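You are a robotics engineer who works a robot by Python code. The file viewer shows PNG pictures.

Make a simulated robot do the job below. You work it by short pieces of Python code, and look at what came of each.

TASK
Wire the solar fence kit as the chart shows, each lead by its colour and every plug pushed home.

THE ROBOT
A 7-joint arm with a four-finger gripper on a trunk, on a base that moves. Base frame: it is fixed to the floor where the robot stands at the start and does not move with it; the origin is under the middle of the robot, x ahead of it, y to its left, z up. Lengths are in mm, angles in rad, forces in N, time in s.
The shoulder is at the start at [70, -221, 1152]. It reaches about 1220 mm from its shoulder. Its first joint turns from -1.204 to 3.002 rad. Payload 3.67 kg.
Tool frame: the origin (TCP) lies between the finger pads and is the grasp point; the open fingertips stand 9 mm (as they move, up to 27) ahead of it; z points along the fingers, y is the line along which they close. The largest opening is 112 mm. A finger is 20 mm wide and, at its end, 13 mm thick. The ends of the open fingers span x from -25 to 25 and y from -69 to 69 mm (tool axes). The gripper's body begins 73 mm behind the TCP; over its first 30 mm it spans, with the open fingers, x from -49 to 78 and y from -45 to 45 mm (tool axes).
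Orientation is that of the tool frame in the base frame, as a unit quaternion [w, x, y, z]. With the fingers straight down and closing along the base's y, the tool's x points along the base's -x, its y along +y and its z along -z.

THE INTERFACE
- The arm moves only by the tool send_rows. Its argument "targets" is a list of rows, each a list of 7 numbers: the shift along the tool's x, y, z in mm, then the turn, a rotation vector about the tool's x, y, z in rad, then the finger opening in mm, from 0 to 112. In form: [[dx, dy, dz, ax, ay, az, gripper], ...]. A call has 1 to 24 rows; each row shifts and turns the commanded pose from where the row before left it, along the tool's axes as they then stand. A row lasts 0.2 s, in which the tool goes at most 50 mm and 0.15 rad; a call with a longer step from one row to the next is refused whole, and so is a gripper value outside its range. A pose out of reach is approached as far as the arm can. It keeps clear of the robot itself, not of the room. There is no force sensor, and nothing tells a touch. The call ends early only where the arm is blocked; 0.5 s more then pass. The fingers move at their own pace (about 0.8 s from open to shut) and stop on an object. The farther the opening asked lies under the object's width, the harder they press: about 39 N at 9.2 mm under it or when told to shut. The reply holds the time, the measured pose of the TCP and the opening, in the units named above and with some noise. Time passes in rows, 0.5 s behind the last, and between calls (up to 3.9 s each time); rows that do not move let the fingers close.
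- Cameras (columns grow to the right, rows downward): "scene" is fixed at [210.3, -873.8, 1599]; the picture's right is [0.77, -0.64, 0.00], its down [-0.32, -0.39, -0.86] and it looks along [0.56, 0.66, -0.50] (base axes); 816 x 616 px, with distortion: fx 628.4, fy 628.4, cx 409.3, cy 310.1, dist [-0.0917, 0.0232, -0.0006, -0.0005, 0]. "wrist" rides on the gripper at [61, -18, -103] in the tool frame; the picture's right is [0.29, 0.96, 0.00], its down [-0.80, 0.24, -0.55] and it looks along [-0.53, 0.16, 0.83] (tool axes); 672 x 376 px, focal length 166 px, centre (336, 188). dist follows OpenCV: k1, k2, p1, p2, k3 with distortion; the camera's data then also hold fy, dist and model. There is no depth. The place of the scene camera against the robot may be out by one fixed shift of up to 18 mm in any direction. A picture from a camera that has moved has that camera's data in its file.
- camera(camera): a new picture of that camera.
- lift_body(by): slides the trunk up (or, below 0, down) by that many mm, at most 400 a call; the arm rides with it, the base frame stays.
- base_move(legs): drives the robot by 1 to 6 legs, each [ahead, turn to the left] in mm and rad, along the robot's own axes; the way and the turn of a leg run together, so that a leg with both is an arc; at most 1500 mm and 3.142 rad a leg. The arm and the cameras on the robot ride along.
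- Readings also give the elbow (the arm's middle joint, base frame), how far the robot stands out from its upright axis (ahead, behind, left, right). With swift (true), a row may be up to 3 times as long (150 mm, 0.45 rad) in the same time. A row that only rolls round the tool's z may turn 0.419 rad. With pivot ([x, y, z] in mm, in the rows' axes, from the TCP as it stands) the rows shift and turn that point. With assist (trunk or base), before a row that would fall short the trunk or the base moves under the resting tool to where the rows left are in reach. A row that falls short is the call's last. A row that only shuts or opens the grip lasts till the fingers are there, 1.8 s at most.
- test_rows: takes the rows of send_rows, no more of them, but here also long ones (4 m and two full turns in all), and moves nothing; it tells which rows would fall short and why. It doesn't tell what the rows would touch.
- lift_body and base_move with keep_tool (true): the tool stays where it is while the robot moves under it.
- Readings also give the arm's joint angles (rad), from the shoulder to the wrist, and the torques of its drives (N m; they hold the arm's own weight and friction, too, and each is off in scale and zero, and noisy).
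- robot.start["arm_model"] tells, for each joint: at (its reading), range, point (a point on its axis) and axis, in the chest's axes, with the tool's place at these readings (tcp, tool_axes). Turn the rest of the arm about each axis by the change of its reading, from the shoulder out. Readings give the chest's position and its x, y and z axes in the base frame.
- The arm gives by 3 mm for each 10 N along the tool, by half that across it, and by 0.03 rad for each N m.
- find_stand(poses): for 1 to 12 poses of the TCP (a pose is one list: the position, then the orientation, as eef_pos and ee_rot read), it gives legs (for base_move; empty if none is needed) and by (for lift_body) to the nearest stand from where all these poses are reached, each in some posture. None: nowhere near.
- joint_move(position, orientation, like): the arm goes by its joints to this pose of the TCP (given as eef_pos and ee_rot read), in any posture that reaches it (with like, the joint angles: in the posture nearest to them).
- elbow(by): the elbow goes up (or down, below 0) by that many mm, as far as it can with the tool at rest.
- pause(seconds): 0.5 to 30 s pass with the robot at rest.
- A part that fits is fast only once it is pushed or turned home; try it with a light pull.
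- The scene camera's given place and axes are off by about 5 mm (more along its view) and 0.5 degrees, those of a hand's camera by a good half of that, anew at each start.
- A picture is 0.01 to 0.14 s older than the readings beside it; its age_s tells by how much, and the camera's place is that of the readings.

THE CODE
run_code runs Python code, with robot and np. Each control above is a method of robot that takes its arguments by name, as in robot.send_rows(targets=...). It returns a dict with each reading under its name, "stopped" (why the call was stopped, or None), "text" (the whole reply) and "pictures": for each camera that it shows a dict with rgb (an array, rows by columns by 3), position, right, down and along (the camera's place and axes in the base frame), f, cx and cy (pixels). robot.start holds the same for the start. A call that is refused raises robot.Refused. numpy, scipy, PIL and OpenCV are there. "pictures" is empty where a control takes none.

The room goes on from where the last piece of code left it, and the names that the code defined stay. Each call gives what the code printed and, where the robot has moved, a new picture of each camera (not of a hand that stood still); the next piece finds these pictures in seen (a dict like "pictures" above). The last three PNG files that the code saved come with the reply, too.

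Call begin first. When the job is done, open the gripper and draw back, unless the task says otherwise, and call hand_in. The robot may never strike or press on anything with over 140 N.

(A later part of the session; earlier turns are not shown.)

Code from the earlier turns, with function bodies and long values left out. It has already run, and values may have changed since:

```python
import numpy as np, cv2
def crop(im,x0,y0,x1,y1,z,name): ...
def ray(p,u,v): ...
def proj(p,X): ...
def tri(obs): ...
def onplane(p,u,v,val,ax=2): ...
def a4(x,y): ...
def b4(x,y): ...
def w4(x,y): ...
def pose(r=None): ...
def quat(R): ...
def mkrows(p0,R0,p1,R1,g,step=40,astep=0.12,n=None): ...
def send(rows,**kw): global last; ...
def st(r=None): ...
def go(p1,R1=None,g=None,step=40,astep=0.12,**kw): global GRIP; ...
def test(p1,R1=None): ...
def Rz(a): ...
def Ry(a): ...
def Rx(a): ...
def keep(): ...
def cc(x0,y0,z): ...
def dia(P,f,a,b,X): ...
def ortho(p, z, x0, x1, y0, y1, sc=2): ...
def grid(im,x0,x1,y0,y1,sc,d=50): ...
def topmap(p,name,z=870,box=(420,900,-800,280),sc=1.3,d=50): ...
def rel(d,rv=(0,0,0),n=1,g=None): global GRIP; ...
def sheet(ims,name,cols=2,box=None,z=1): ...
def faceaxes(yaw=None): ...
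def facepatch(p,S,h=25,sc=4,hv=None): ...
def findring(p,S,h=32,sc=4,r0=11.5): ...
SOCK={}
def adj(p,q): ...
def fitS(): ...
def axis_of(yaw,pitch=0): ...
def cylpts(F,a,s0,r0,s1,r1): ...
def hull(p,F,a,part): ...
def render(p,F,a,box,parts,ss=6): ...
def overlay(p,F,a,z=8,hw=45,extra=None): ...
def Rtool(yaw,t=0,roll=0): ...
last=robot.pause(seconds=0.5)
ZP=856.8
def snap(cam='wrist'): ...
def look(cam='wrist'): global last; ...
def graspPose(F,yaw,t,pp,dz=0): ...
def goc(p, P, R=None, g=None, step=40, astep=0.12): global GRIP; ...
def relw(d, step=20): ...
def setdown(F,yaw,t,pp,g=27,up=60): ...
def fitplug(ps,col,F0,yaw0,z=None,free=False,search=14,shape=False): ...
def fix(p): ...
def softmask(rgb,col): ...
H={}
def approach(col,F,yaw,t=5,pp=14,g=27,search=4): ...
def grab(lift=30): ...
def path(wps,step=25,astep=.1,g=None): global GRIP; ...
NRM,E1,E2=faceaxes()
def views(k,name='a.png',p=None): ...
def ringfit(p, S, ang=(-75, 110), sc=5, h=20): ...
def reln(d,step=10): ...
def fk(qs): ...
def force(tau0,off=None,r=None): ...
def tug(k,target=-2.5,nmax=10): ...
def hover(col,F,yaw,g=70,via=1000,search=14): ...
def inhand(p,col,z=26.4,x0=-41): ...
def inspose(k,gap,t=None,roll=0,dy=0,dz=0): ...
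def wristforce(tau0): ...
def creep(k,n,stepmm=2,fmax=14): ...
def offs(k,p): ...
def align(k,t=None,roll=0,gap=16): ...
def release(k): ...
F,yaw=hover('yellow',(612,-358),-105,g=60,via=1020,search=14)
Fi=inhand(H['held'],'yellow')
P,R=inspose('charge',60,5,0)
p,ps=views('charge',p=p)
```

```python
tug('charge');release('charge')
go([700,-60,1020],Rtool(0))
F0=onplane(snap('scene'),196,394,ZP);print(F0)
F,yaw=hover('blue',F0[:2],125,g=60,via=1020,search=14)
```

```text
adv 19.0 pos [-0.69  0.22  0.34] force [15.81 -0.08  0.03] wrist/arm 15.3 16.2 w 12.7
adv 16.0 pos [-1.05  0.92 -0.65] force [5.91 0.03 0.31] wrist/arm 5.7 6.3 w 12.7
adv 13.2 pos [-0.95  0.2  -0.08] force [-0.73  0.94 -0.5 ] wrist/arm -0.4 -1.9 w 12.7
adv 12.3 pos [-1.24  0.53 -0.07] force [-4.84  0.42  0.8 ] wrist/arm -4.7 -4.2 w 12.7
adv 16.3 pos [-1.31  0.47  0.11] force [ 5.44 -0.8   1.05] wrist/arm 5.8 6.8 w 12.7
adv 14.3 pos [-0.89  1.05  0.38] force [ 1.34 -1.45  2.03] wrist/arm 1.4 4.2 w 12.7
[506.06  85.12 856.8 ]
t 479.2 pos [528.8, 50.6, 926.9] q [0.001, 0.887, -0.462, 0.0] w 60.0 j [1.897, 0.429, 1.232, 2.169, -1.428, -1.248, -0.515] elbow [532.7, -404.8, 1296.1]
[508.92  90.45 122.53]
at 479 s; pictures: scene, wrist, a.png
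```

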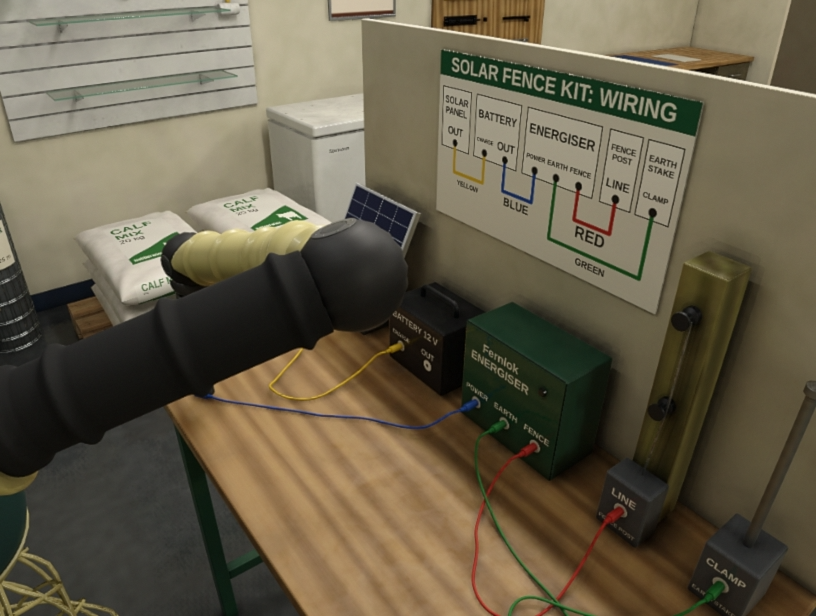

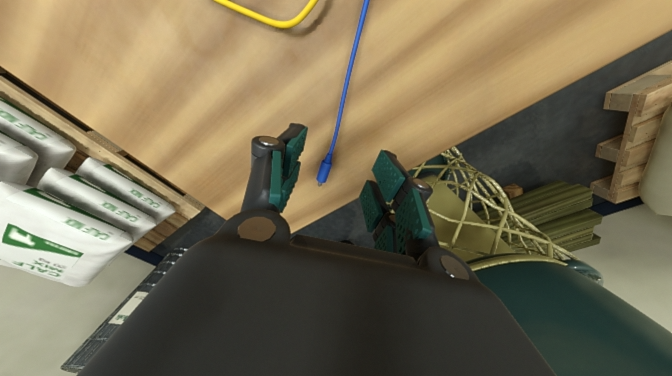

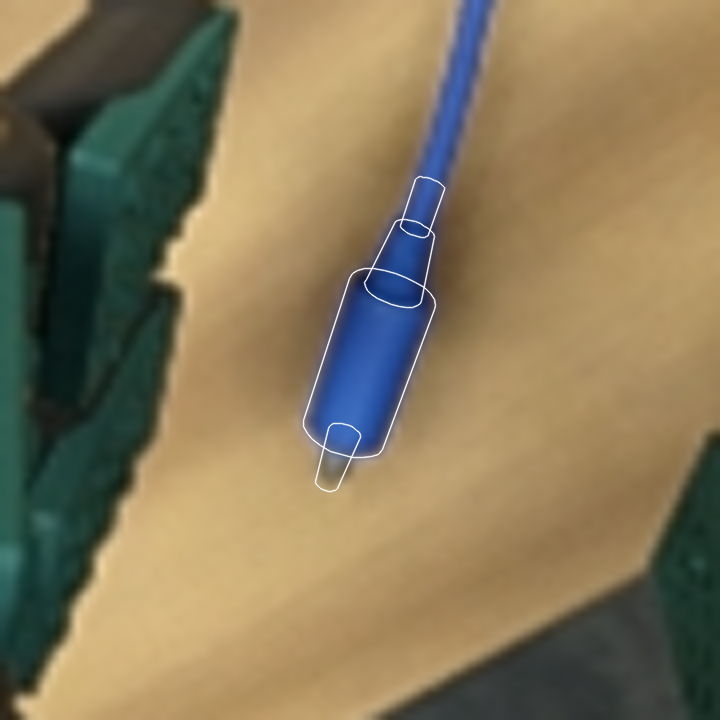

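```python
approach('blue',F,yaw,t=5,pp=14.5)
grab()
Fi=inhand(H['held'],'blue');print(Fi)
H['Ft']=np.array([Fi[0],0.5,26.3]);H['at'][1]=0
P,R=inspose('out',60,5.5,0);print(P)
path([((580,-20,1030),Rtool(100,5)),((630,-160,1150),Rtool(50,5)),((630,-220,1050),Rtool(15,5)),((690,-180,980),Rtool(5,5)),(P+[0,0,15],R)],step=20);st()
```

```text
[508.84  90.43 122.53]
[508.61  89.32 122.53] [530.55  54.76 899.43] [531.29  55.22 899.58]
[508.74  89.76 122.84] [531.87  55.28 884.38] [531.07  54.12 883.58]
[530.98  54.77 878.91] [529.9, 54.6, 878.4] [33.48, 1.35, 10.1, -2.3, -0.05, 0.09, -0.01]
[531.35  54.89 877.78] [530.0, 54.4, 878.6] 12.8 [33.85, 0.86, 11.01, -1.63, 0.13, -0.09, 0.09]
[-38.98  -0.4   25.39] [-39.09  -0.42  24.38] [-1.   -0.01  0.08]
12.8
[-40.99  -0.28  26.4 ]
[ 764.27 -159.53  922.25]
t 495.1 pos [764.2, -160.8, 940.0] q [0.051, 0.028, 0.998, -0.005] w 12.8 j [1.986, 0.677, 1.03, 1.81, -1.408, -1.201, 1.091] elbow [468.0, -520.9, 1305.2]
at 495 s; pictures: scene, wrist, a.png, b.png
```

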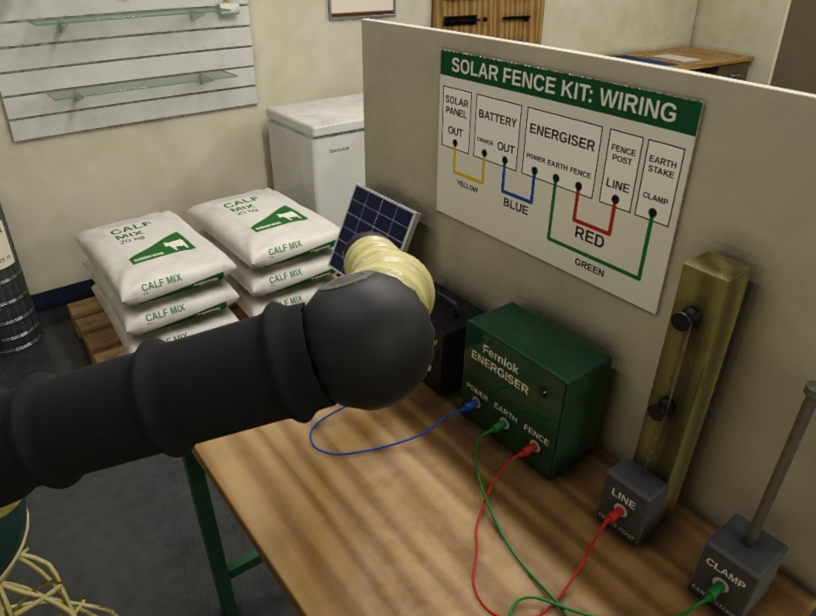

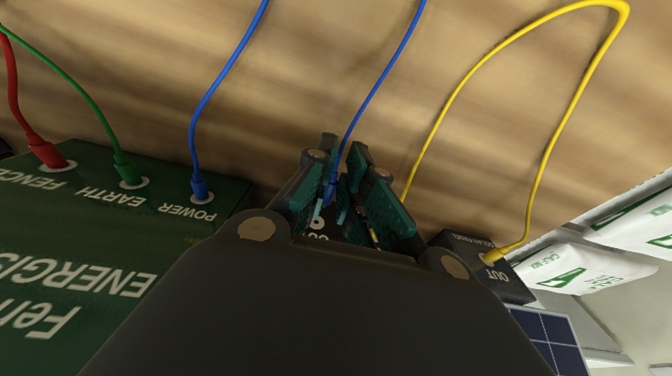

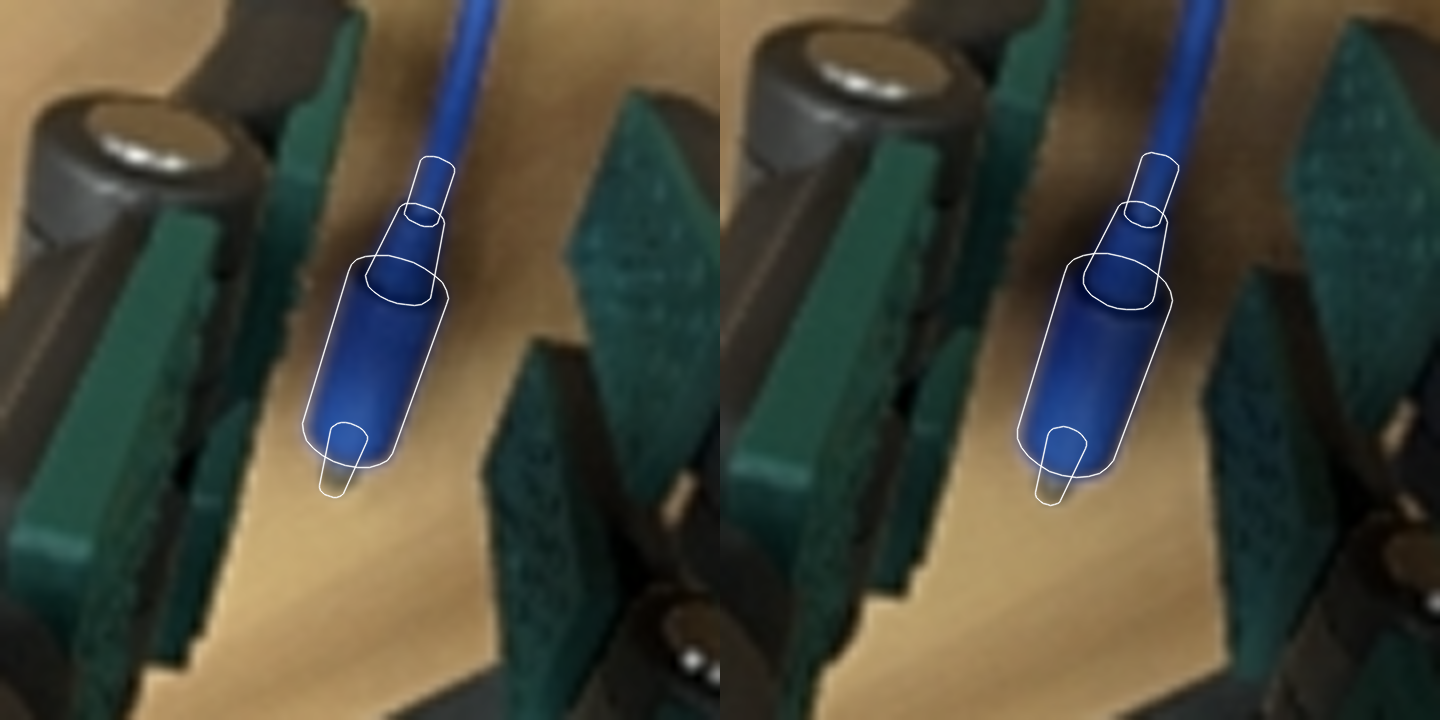

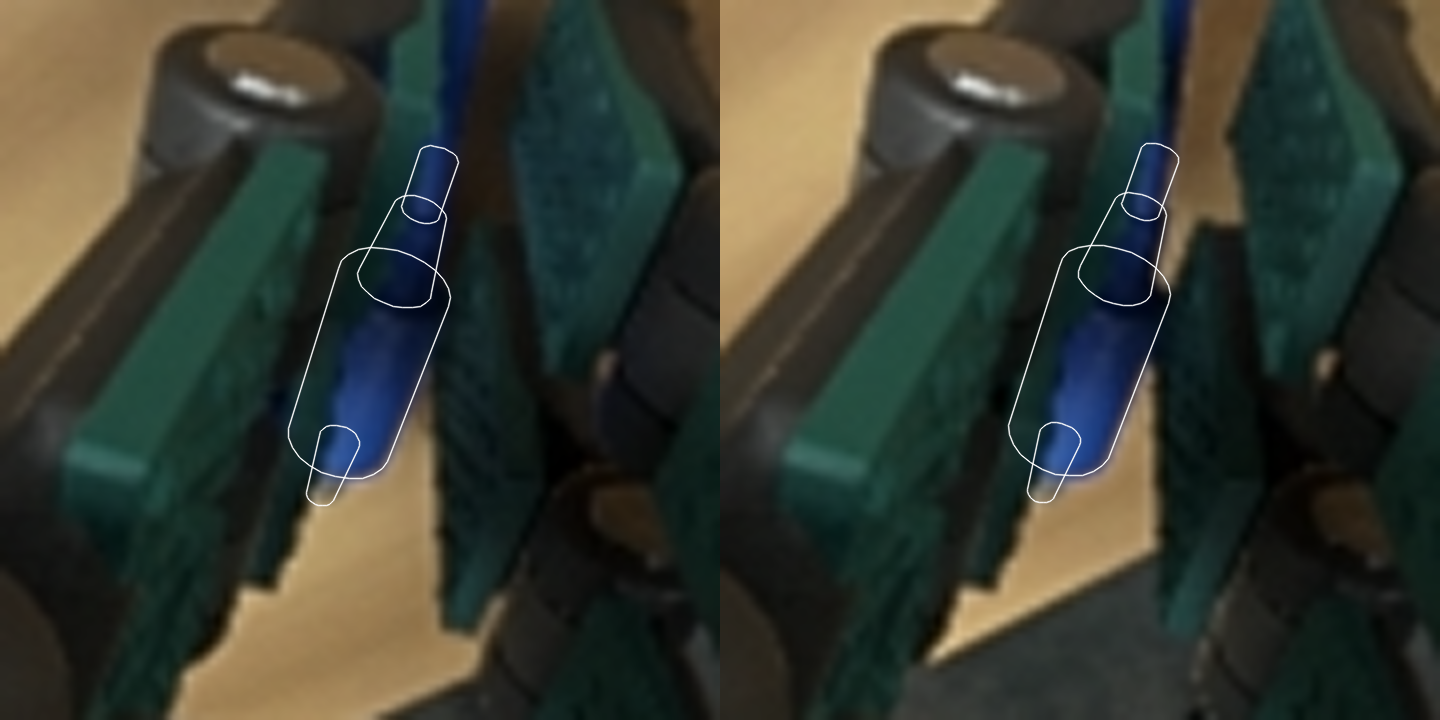

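```python
H['Ft']=np.array([-40.6,0.5,26.0])
align('out',5.5,0,gap=16)
```

```text
cam [-35.48  -1.92  -2.31] eef [-35.36  -2.5   -1.24] ring [-0.06 -1.19] 50 0.11 vis [-35.48  -1.86  -1.13]
cam [-25.01  -0.75   1.57] eef [-23.75  -0.04   0.49] ring [-0.58 -0.64] 50 0.09 vis [-25.01  -0.17   2.21]
face-socket (n,left,up) [-17.08   1.04   1.07] torques [41.06, -5.26, 12.93, -5.5, -0.08, 0.04, 0.1] w 12.8
cam [-17.08   1.04   1.07] eef [-15.1    0.67   1.36] ring [ 0.47 -1.28] 44 0.1 vis [-17.08   0.57   2.35]
at 500 s; pictures: scene, wrist, a.png
```

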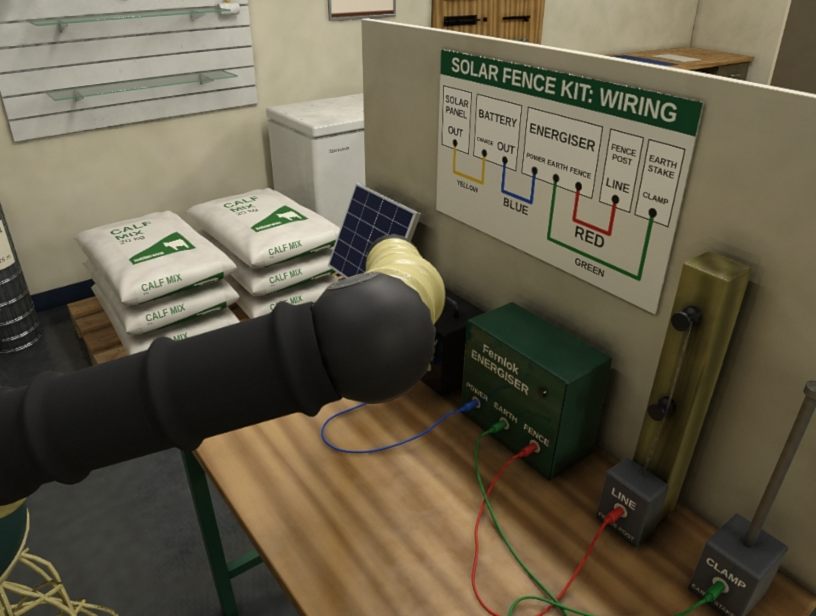

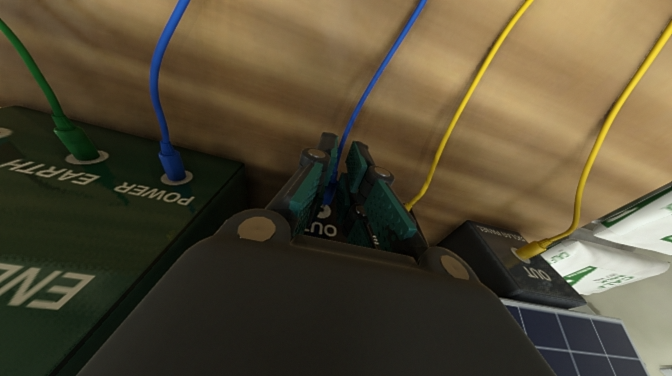

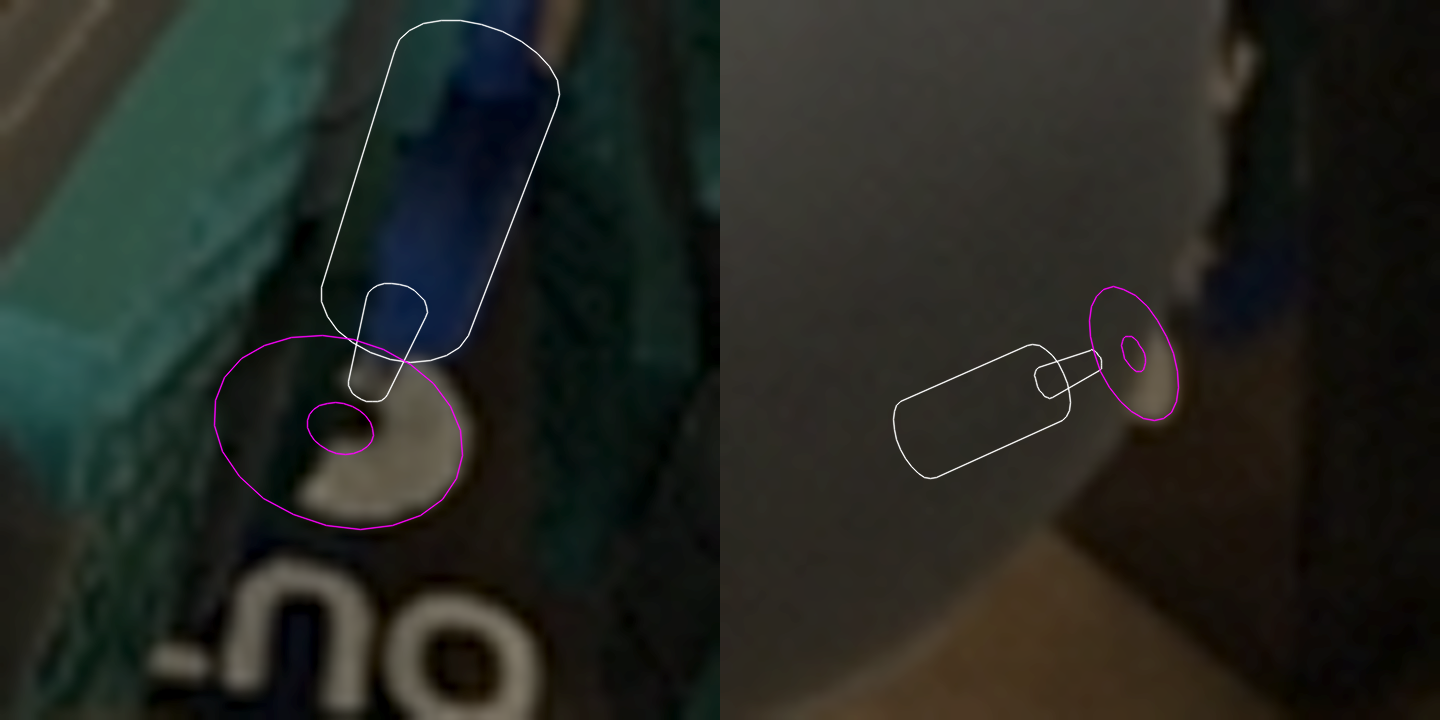

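```python
reln((2,-0.5,-1.2));p=look();offs('out',p);H['tau0']=np.array(last['joint torques'])
p=creep('out',14,2,fmax=17)
p,ps=views('out',p=p)
```

```text
cam [-14.14   0.19  -1.12] eef [-12.66   0.2   -1.14] ring [ 0.14 -0.93] 48 0.1 vis [-14.14   0.05  -0.19]
adv 2.0 pos [-12.47   0.5   -0.86] force [ 0.5   0.4  -0.39] wrist/arm -0.2 0.3 w 12.8
adv 4.0 pos [-10.29   0.86  -0.64] force [ 1.04  0.95 -0.78] wrist/arm 0.1 0.3 w 12.8
adv 6.0 pos [-8.32  0.3  -1.07] force [ 2.65  0.54 -0.69] wrist/arm 1.9 2.1 w 12.8
adv 8.0 pos [-6.45  0.58 -0.71] force [ 4.71  0.89 -1.2 ] wrist/arm 4.2 3.3 w 12.8
adv 10.0 pos [-6.26  1.23 -0.79] force [ 6.4   1.63 -1.43] wrist/arm 5.8 4.4 w 12.8
adv 12.0 pos [-5.74 -0.94 -1.43] force [ 8.66  0.69 -1.5 ] wrist/arm 7.8 7.1 w 12.8
adv 14.0 pos [-2.79 -0.12 -0.4 ] force [ 9.07  2.09 -1.33] wrist/arm 8.0 7.3 w 12.8
adv 16.0 pos [ 0.    0.3  -1.05] force [ 8.95  1.22 -0.6 ] wrist/arm 8.2 8.2 w 12.8
adv 18.0 pos [ 0.5   0.34 -1.39] force [13.12  2.16 -1.08] wrist/arm 12.7 11.1 w 12.8
adv 20.0 pos [-0.06  0.4  -1.16] force [19.26  2.38 -1.42] wrist/arm 18.5 17.0 w 12.8
face-socket (n,left,up) [-0.49  0.68 -0.66] torques [45.52, -3.66, 14.35, -13.67, -2.79, 3.59, -0.01] w 12.8
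at 510 s; pictures: scene, wrist, a.png
```

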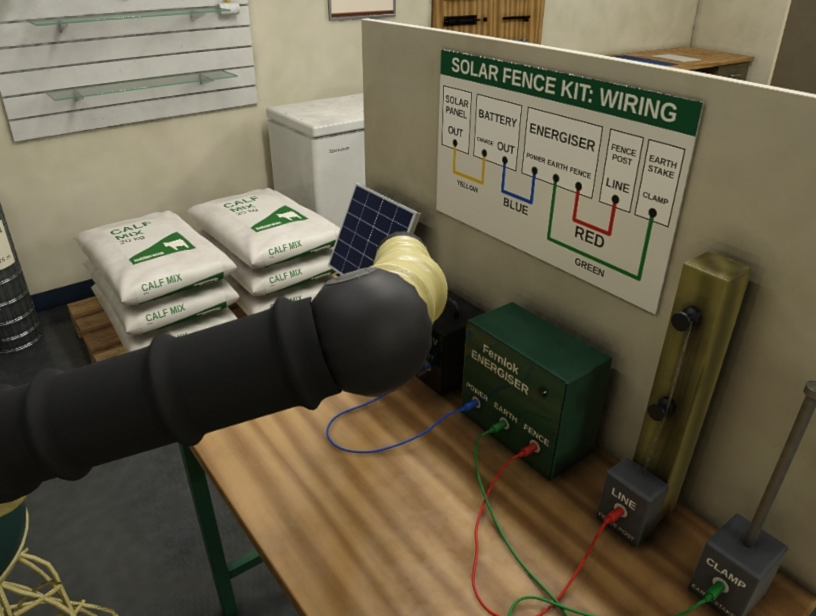

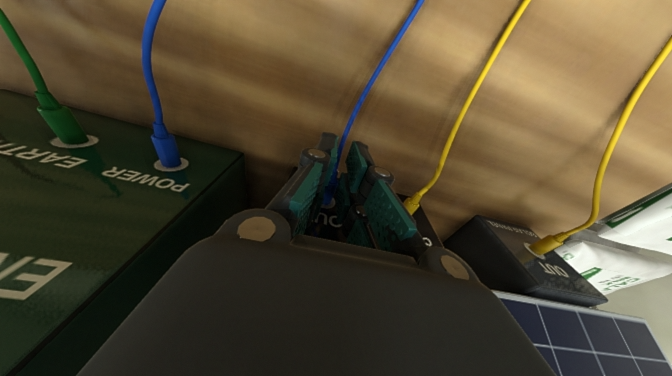

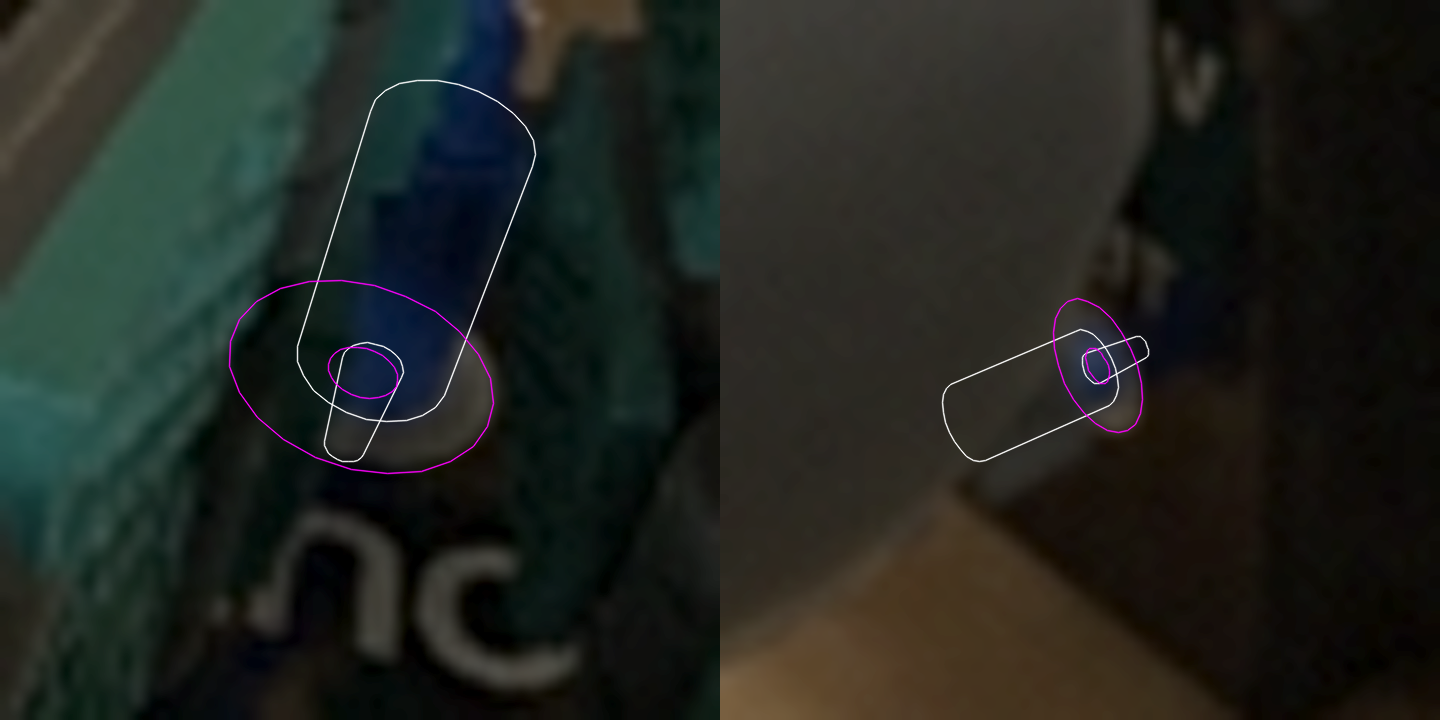

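```python
tug('out');release('out')
go([740,-150,1020],Rtool(0));go([740,60,1020],Rtool(87),g=40)
INS={}
for k in ['solar','charge','out','power','earth','fence','line','clamp']:
    P=SOCK[k]-NRM*68+E1*55+E2*65
    go(P,Rtool(87),step=25);INS[k]=look()
    if last['stopped']: break
st()
ims=[]
for k,p in INS.items():
    # view onto the level plane through the socket: up = into the device
    sc=6;a=np.arange(30,-30,-1/sc);b=np.arange(15,-55,-1/sc);A_,B_=np.meshgrid(a,b)
    uv=proj(p,SOCK[k]+A_.ravel()[:,None]*E1+B_.ravel()[:,None]*NRM).reshape(*A_.shape,2).astype(np.float32)
    im=cv2.remap(p['rgb'],uv[...,0],uv[...,1],cv2.INTER_CUBIC);im=(255*(im/255.)**.65).astype(np.uint8)
    for n in(0,-25): cv2.line(im,(0,int((15-n)*sc)),(70,int((15-n)*sc)),(255,255,255),1)
    cv2.putText(im,k,(5,18),0,.6,(255,255,0),2);ims.append(im)
sheet(ims,'a.png',cols=4)
```

```text
adv 17.0 pos [ 0.12 -0.1  -1.23] force [12.9   1.83 -2.14] wrist/arm 11.4 10.5 w 12.8
adv 14.0 pos [ 0.04  0.02 -0.99] force [ 2.46 -0.18 -0.3 ] wrist/arm 1.5 2.8 w 12.8
adv 12.2 pos [-0.3  -0.04 -1.21] force [-1.03  1.18 -0.98] wrist/arm -1.5 -2.4 w 12.8
adv 11.4 pos [-0.36  0.34 -0.25] force [-5.45  0.66 -0.88] wrist/arm -6.2 -6.4 w 12.8
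adv 15.4 pos [-1.12 -0.08 -0.41] force [ 5.88  1.03 -1.28] wrist/arm 5.6 4.1 w 12.8
adv 13.4 pos [-1.13 -0.4  -0.01] force [ 1.81  0.19 -1.01] wrist/arm 0.8 1.1 w 12.8
t 540.6 pos [772.2, -709.9, 969.0] q [-0.002, -0.688, 0.726, 0.0] w 39.5 j [1.923, 1.178, 1.129, 1.248, -1.41, -1.508, -1.484] elbow [292.4, -687.0, 1215.6]
at 541 s; pictures: scene, wrist, a.png
```

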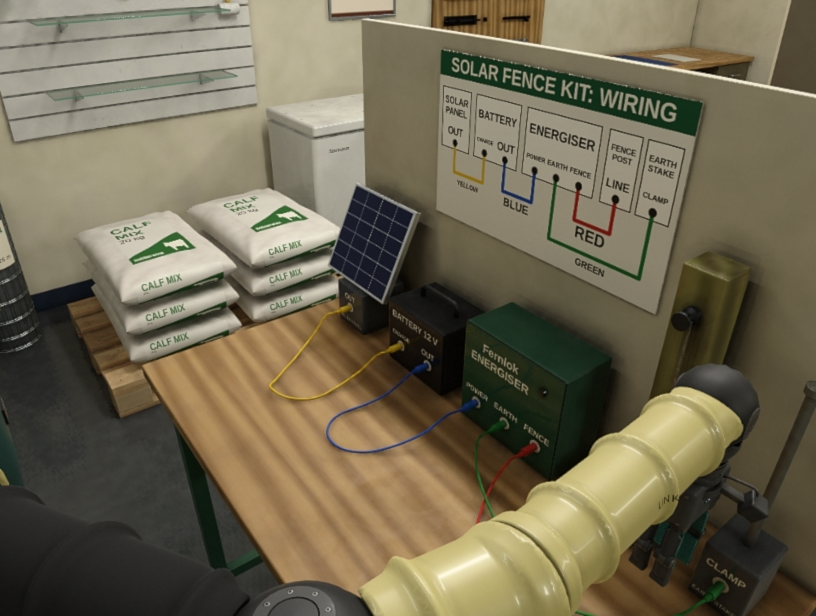

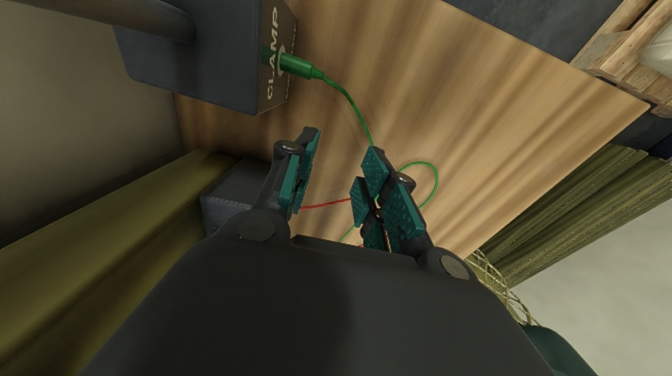

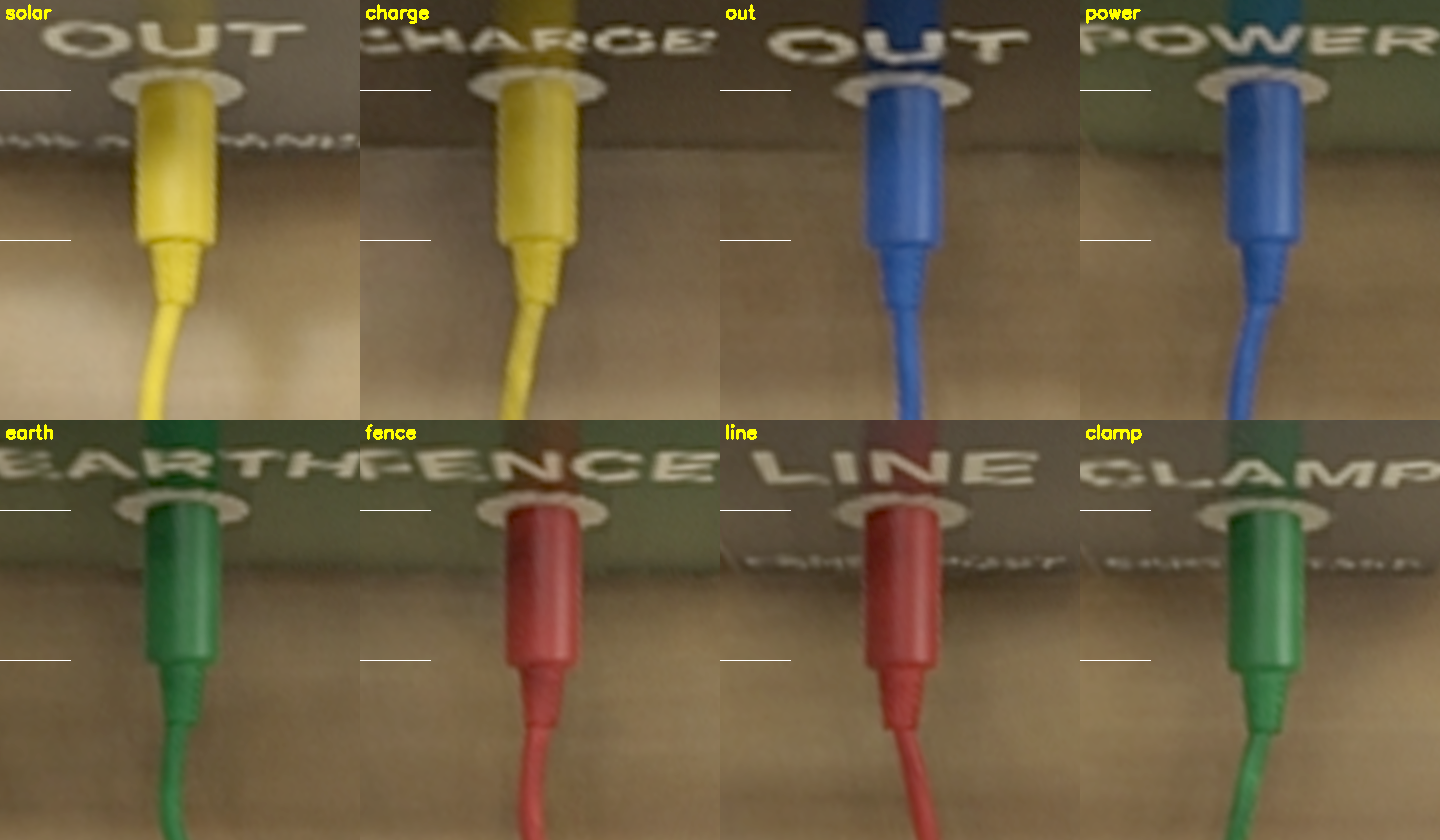

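```python
go([680,-690,1060],Rtool(87));go([620,-400,1150],Rtool(30),g=112);go([560,100,1250],Rtool(0));last=robot.pause(seconds=3);st()
ps=snap('scene');crop(ps['rgb'],240,250,816,616,2.4,'a.png')
```

```text
t 551.2 pos [561.8, 103.4, 1249.3] q [0.002, -0.003, 1.0, -0.001] w 111.6 j [2.316, 0.344, 1.375, 1.829, -0.881, -1.487, 1.379] elbow [441.3, -363.4, 1487.2]
at 551 s; pictures: scene, wrist, a.png
```

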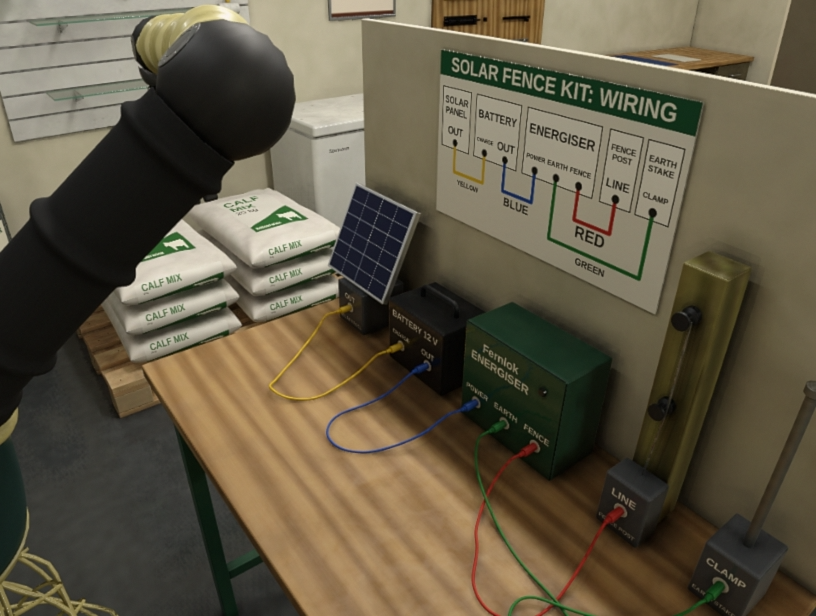

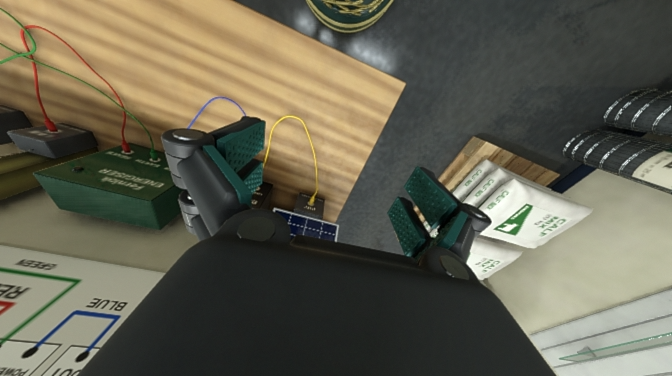

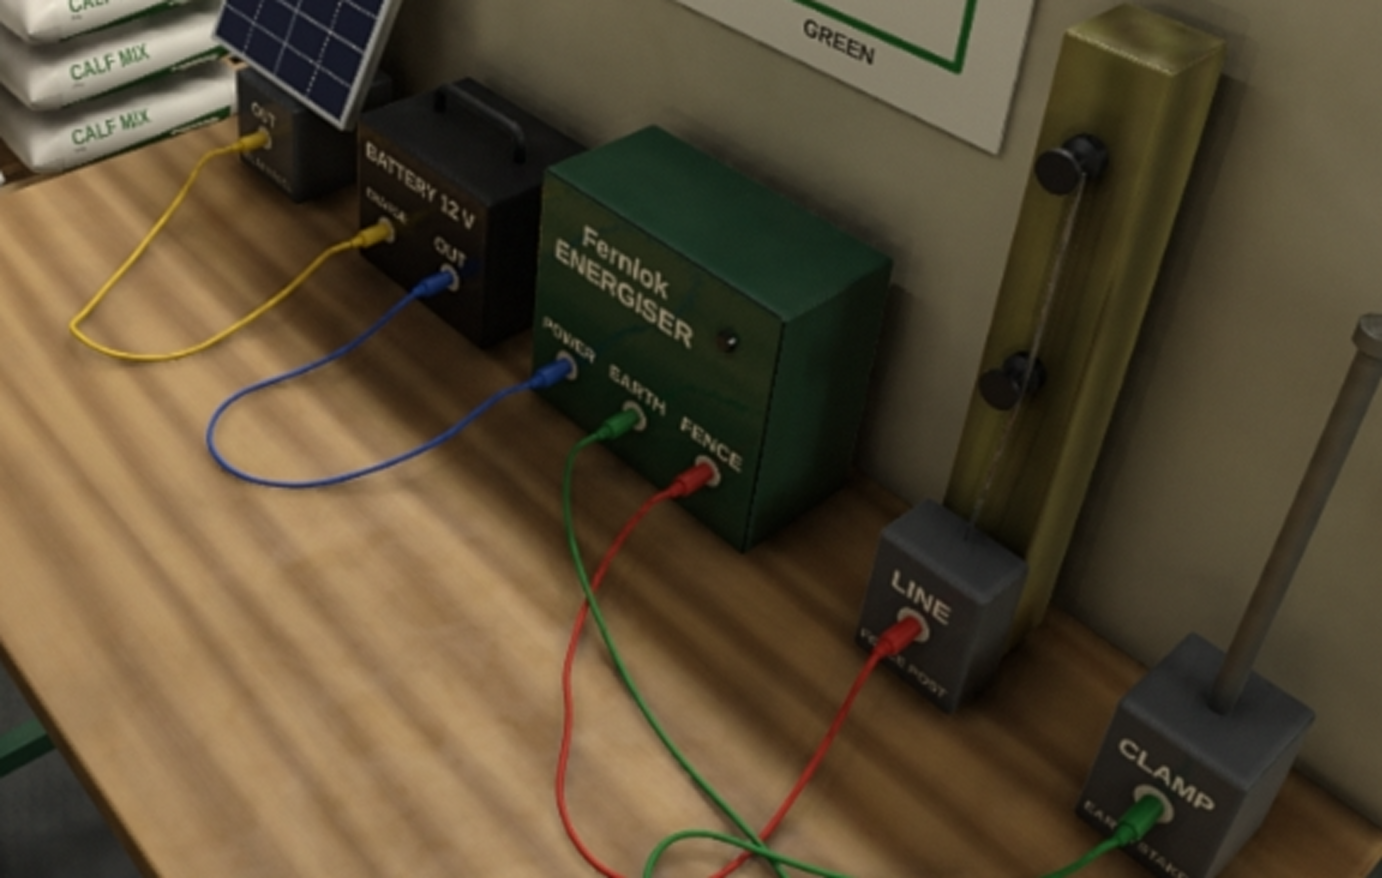

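```python
ims=[];ref=ps['rgb'].astype(float)
for i in range(8):
    last=robot.pause(seconds=0.65);c=snap('scene');ims.append(c['rgb'][372:462,460:560])
    print(c['rgb'][386:397,538:549].reshape(-1,3).mean(0), np.abs(cv2.GaussianBlur(c['rgb']-ref,(0,0),1))[290:,260:].max().round(1))
sheet(ims,'a.png',cols=4,z=3)
```

```text
[25.71 28.81 17.31] 2.1
[25.89 28.98 17.29] 11.6
[25.64 28.68 17.43] 11.7
[25.69 28.93 17.26] 11.8
[25.93 29.07 17.63] 11.9
[25.71 28.88 17.4 ] 2.2
[25.94 28.87 17.36] 2.6
[25.88 28.8  17.55] 12.2
at 557 s; pictures: scene, wrist, a.png
```

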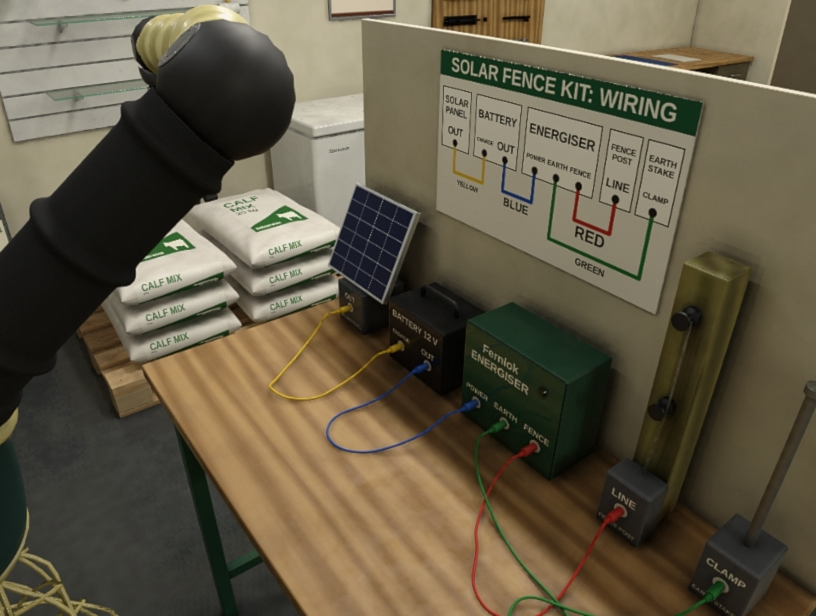

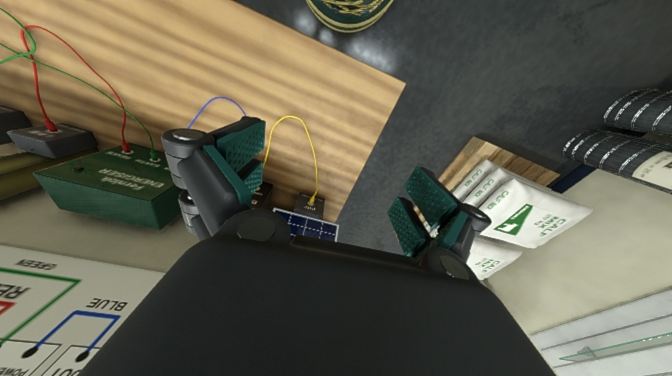

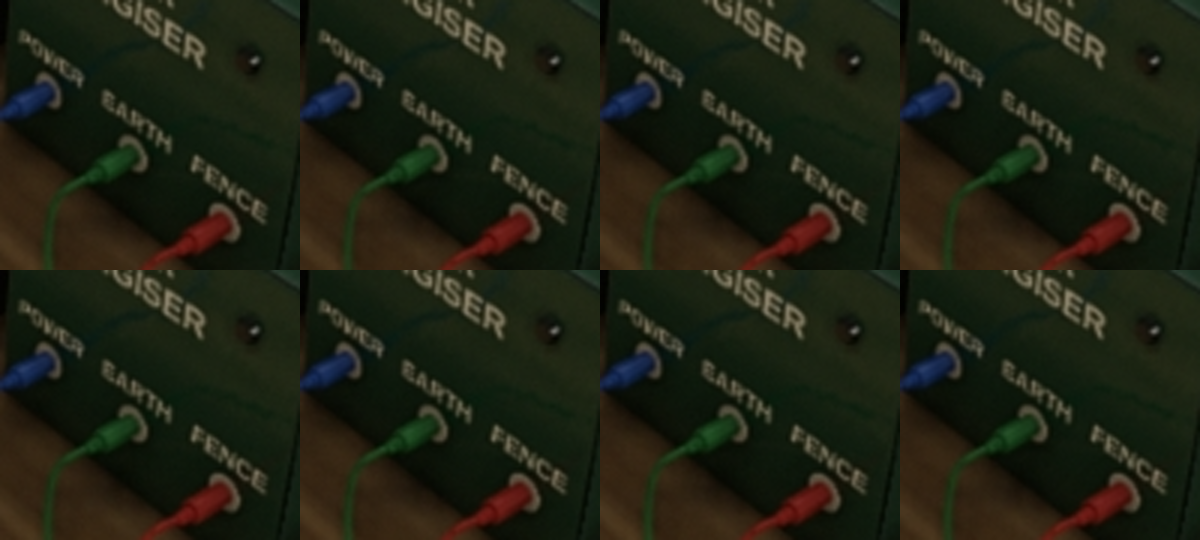

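Request:
hand_in()

```text
Handed in.
```

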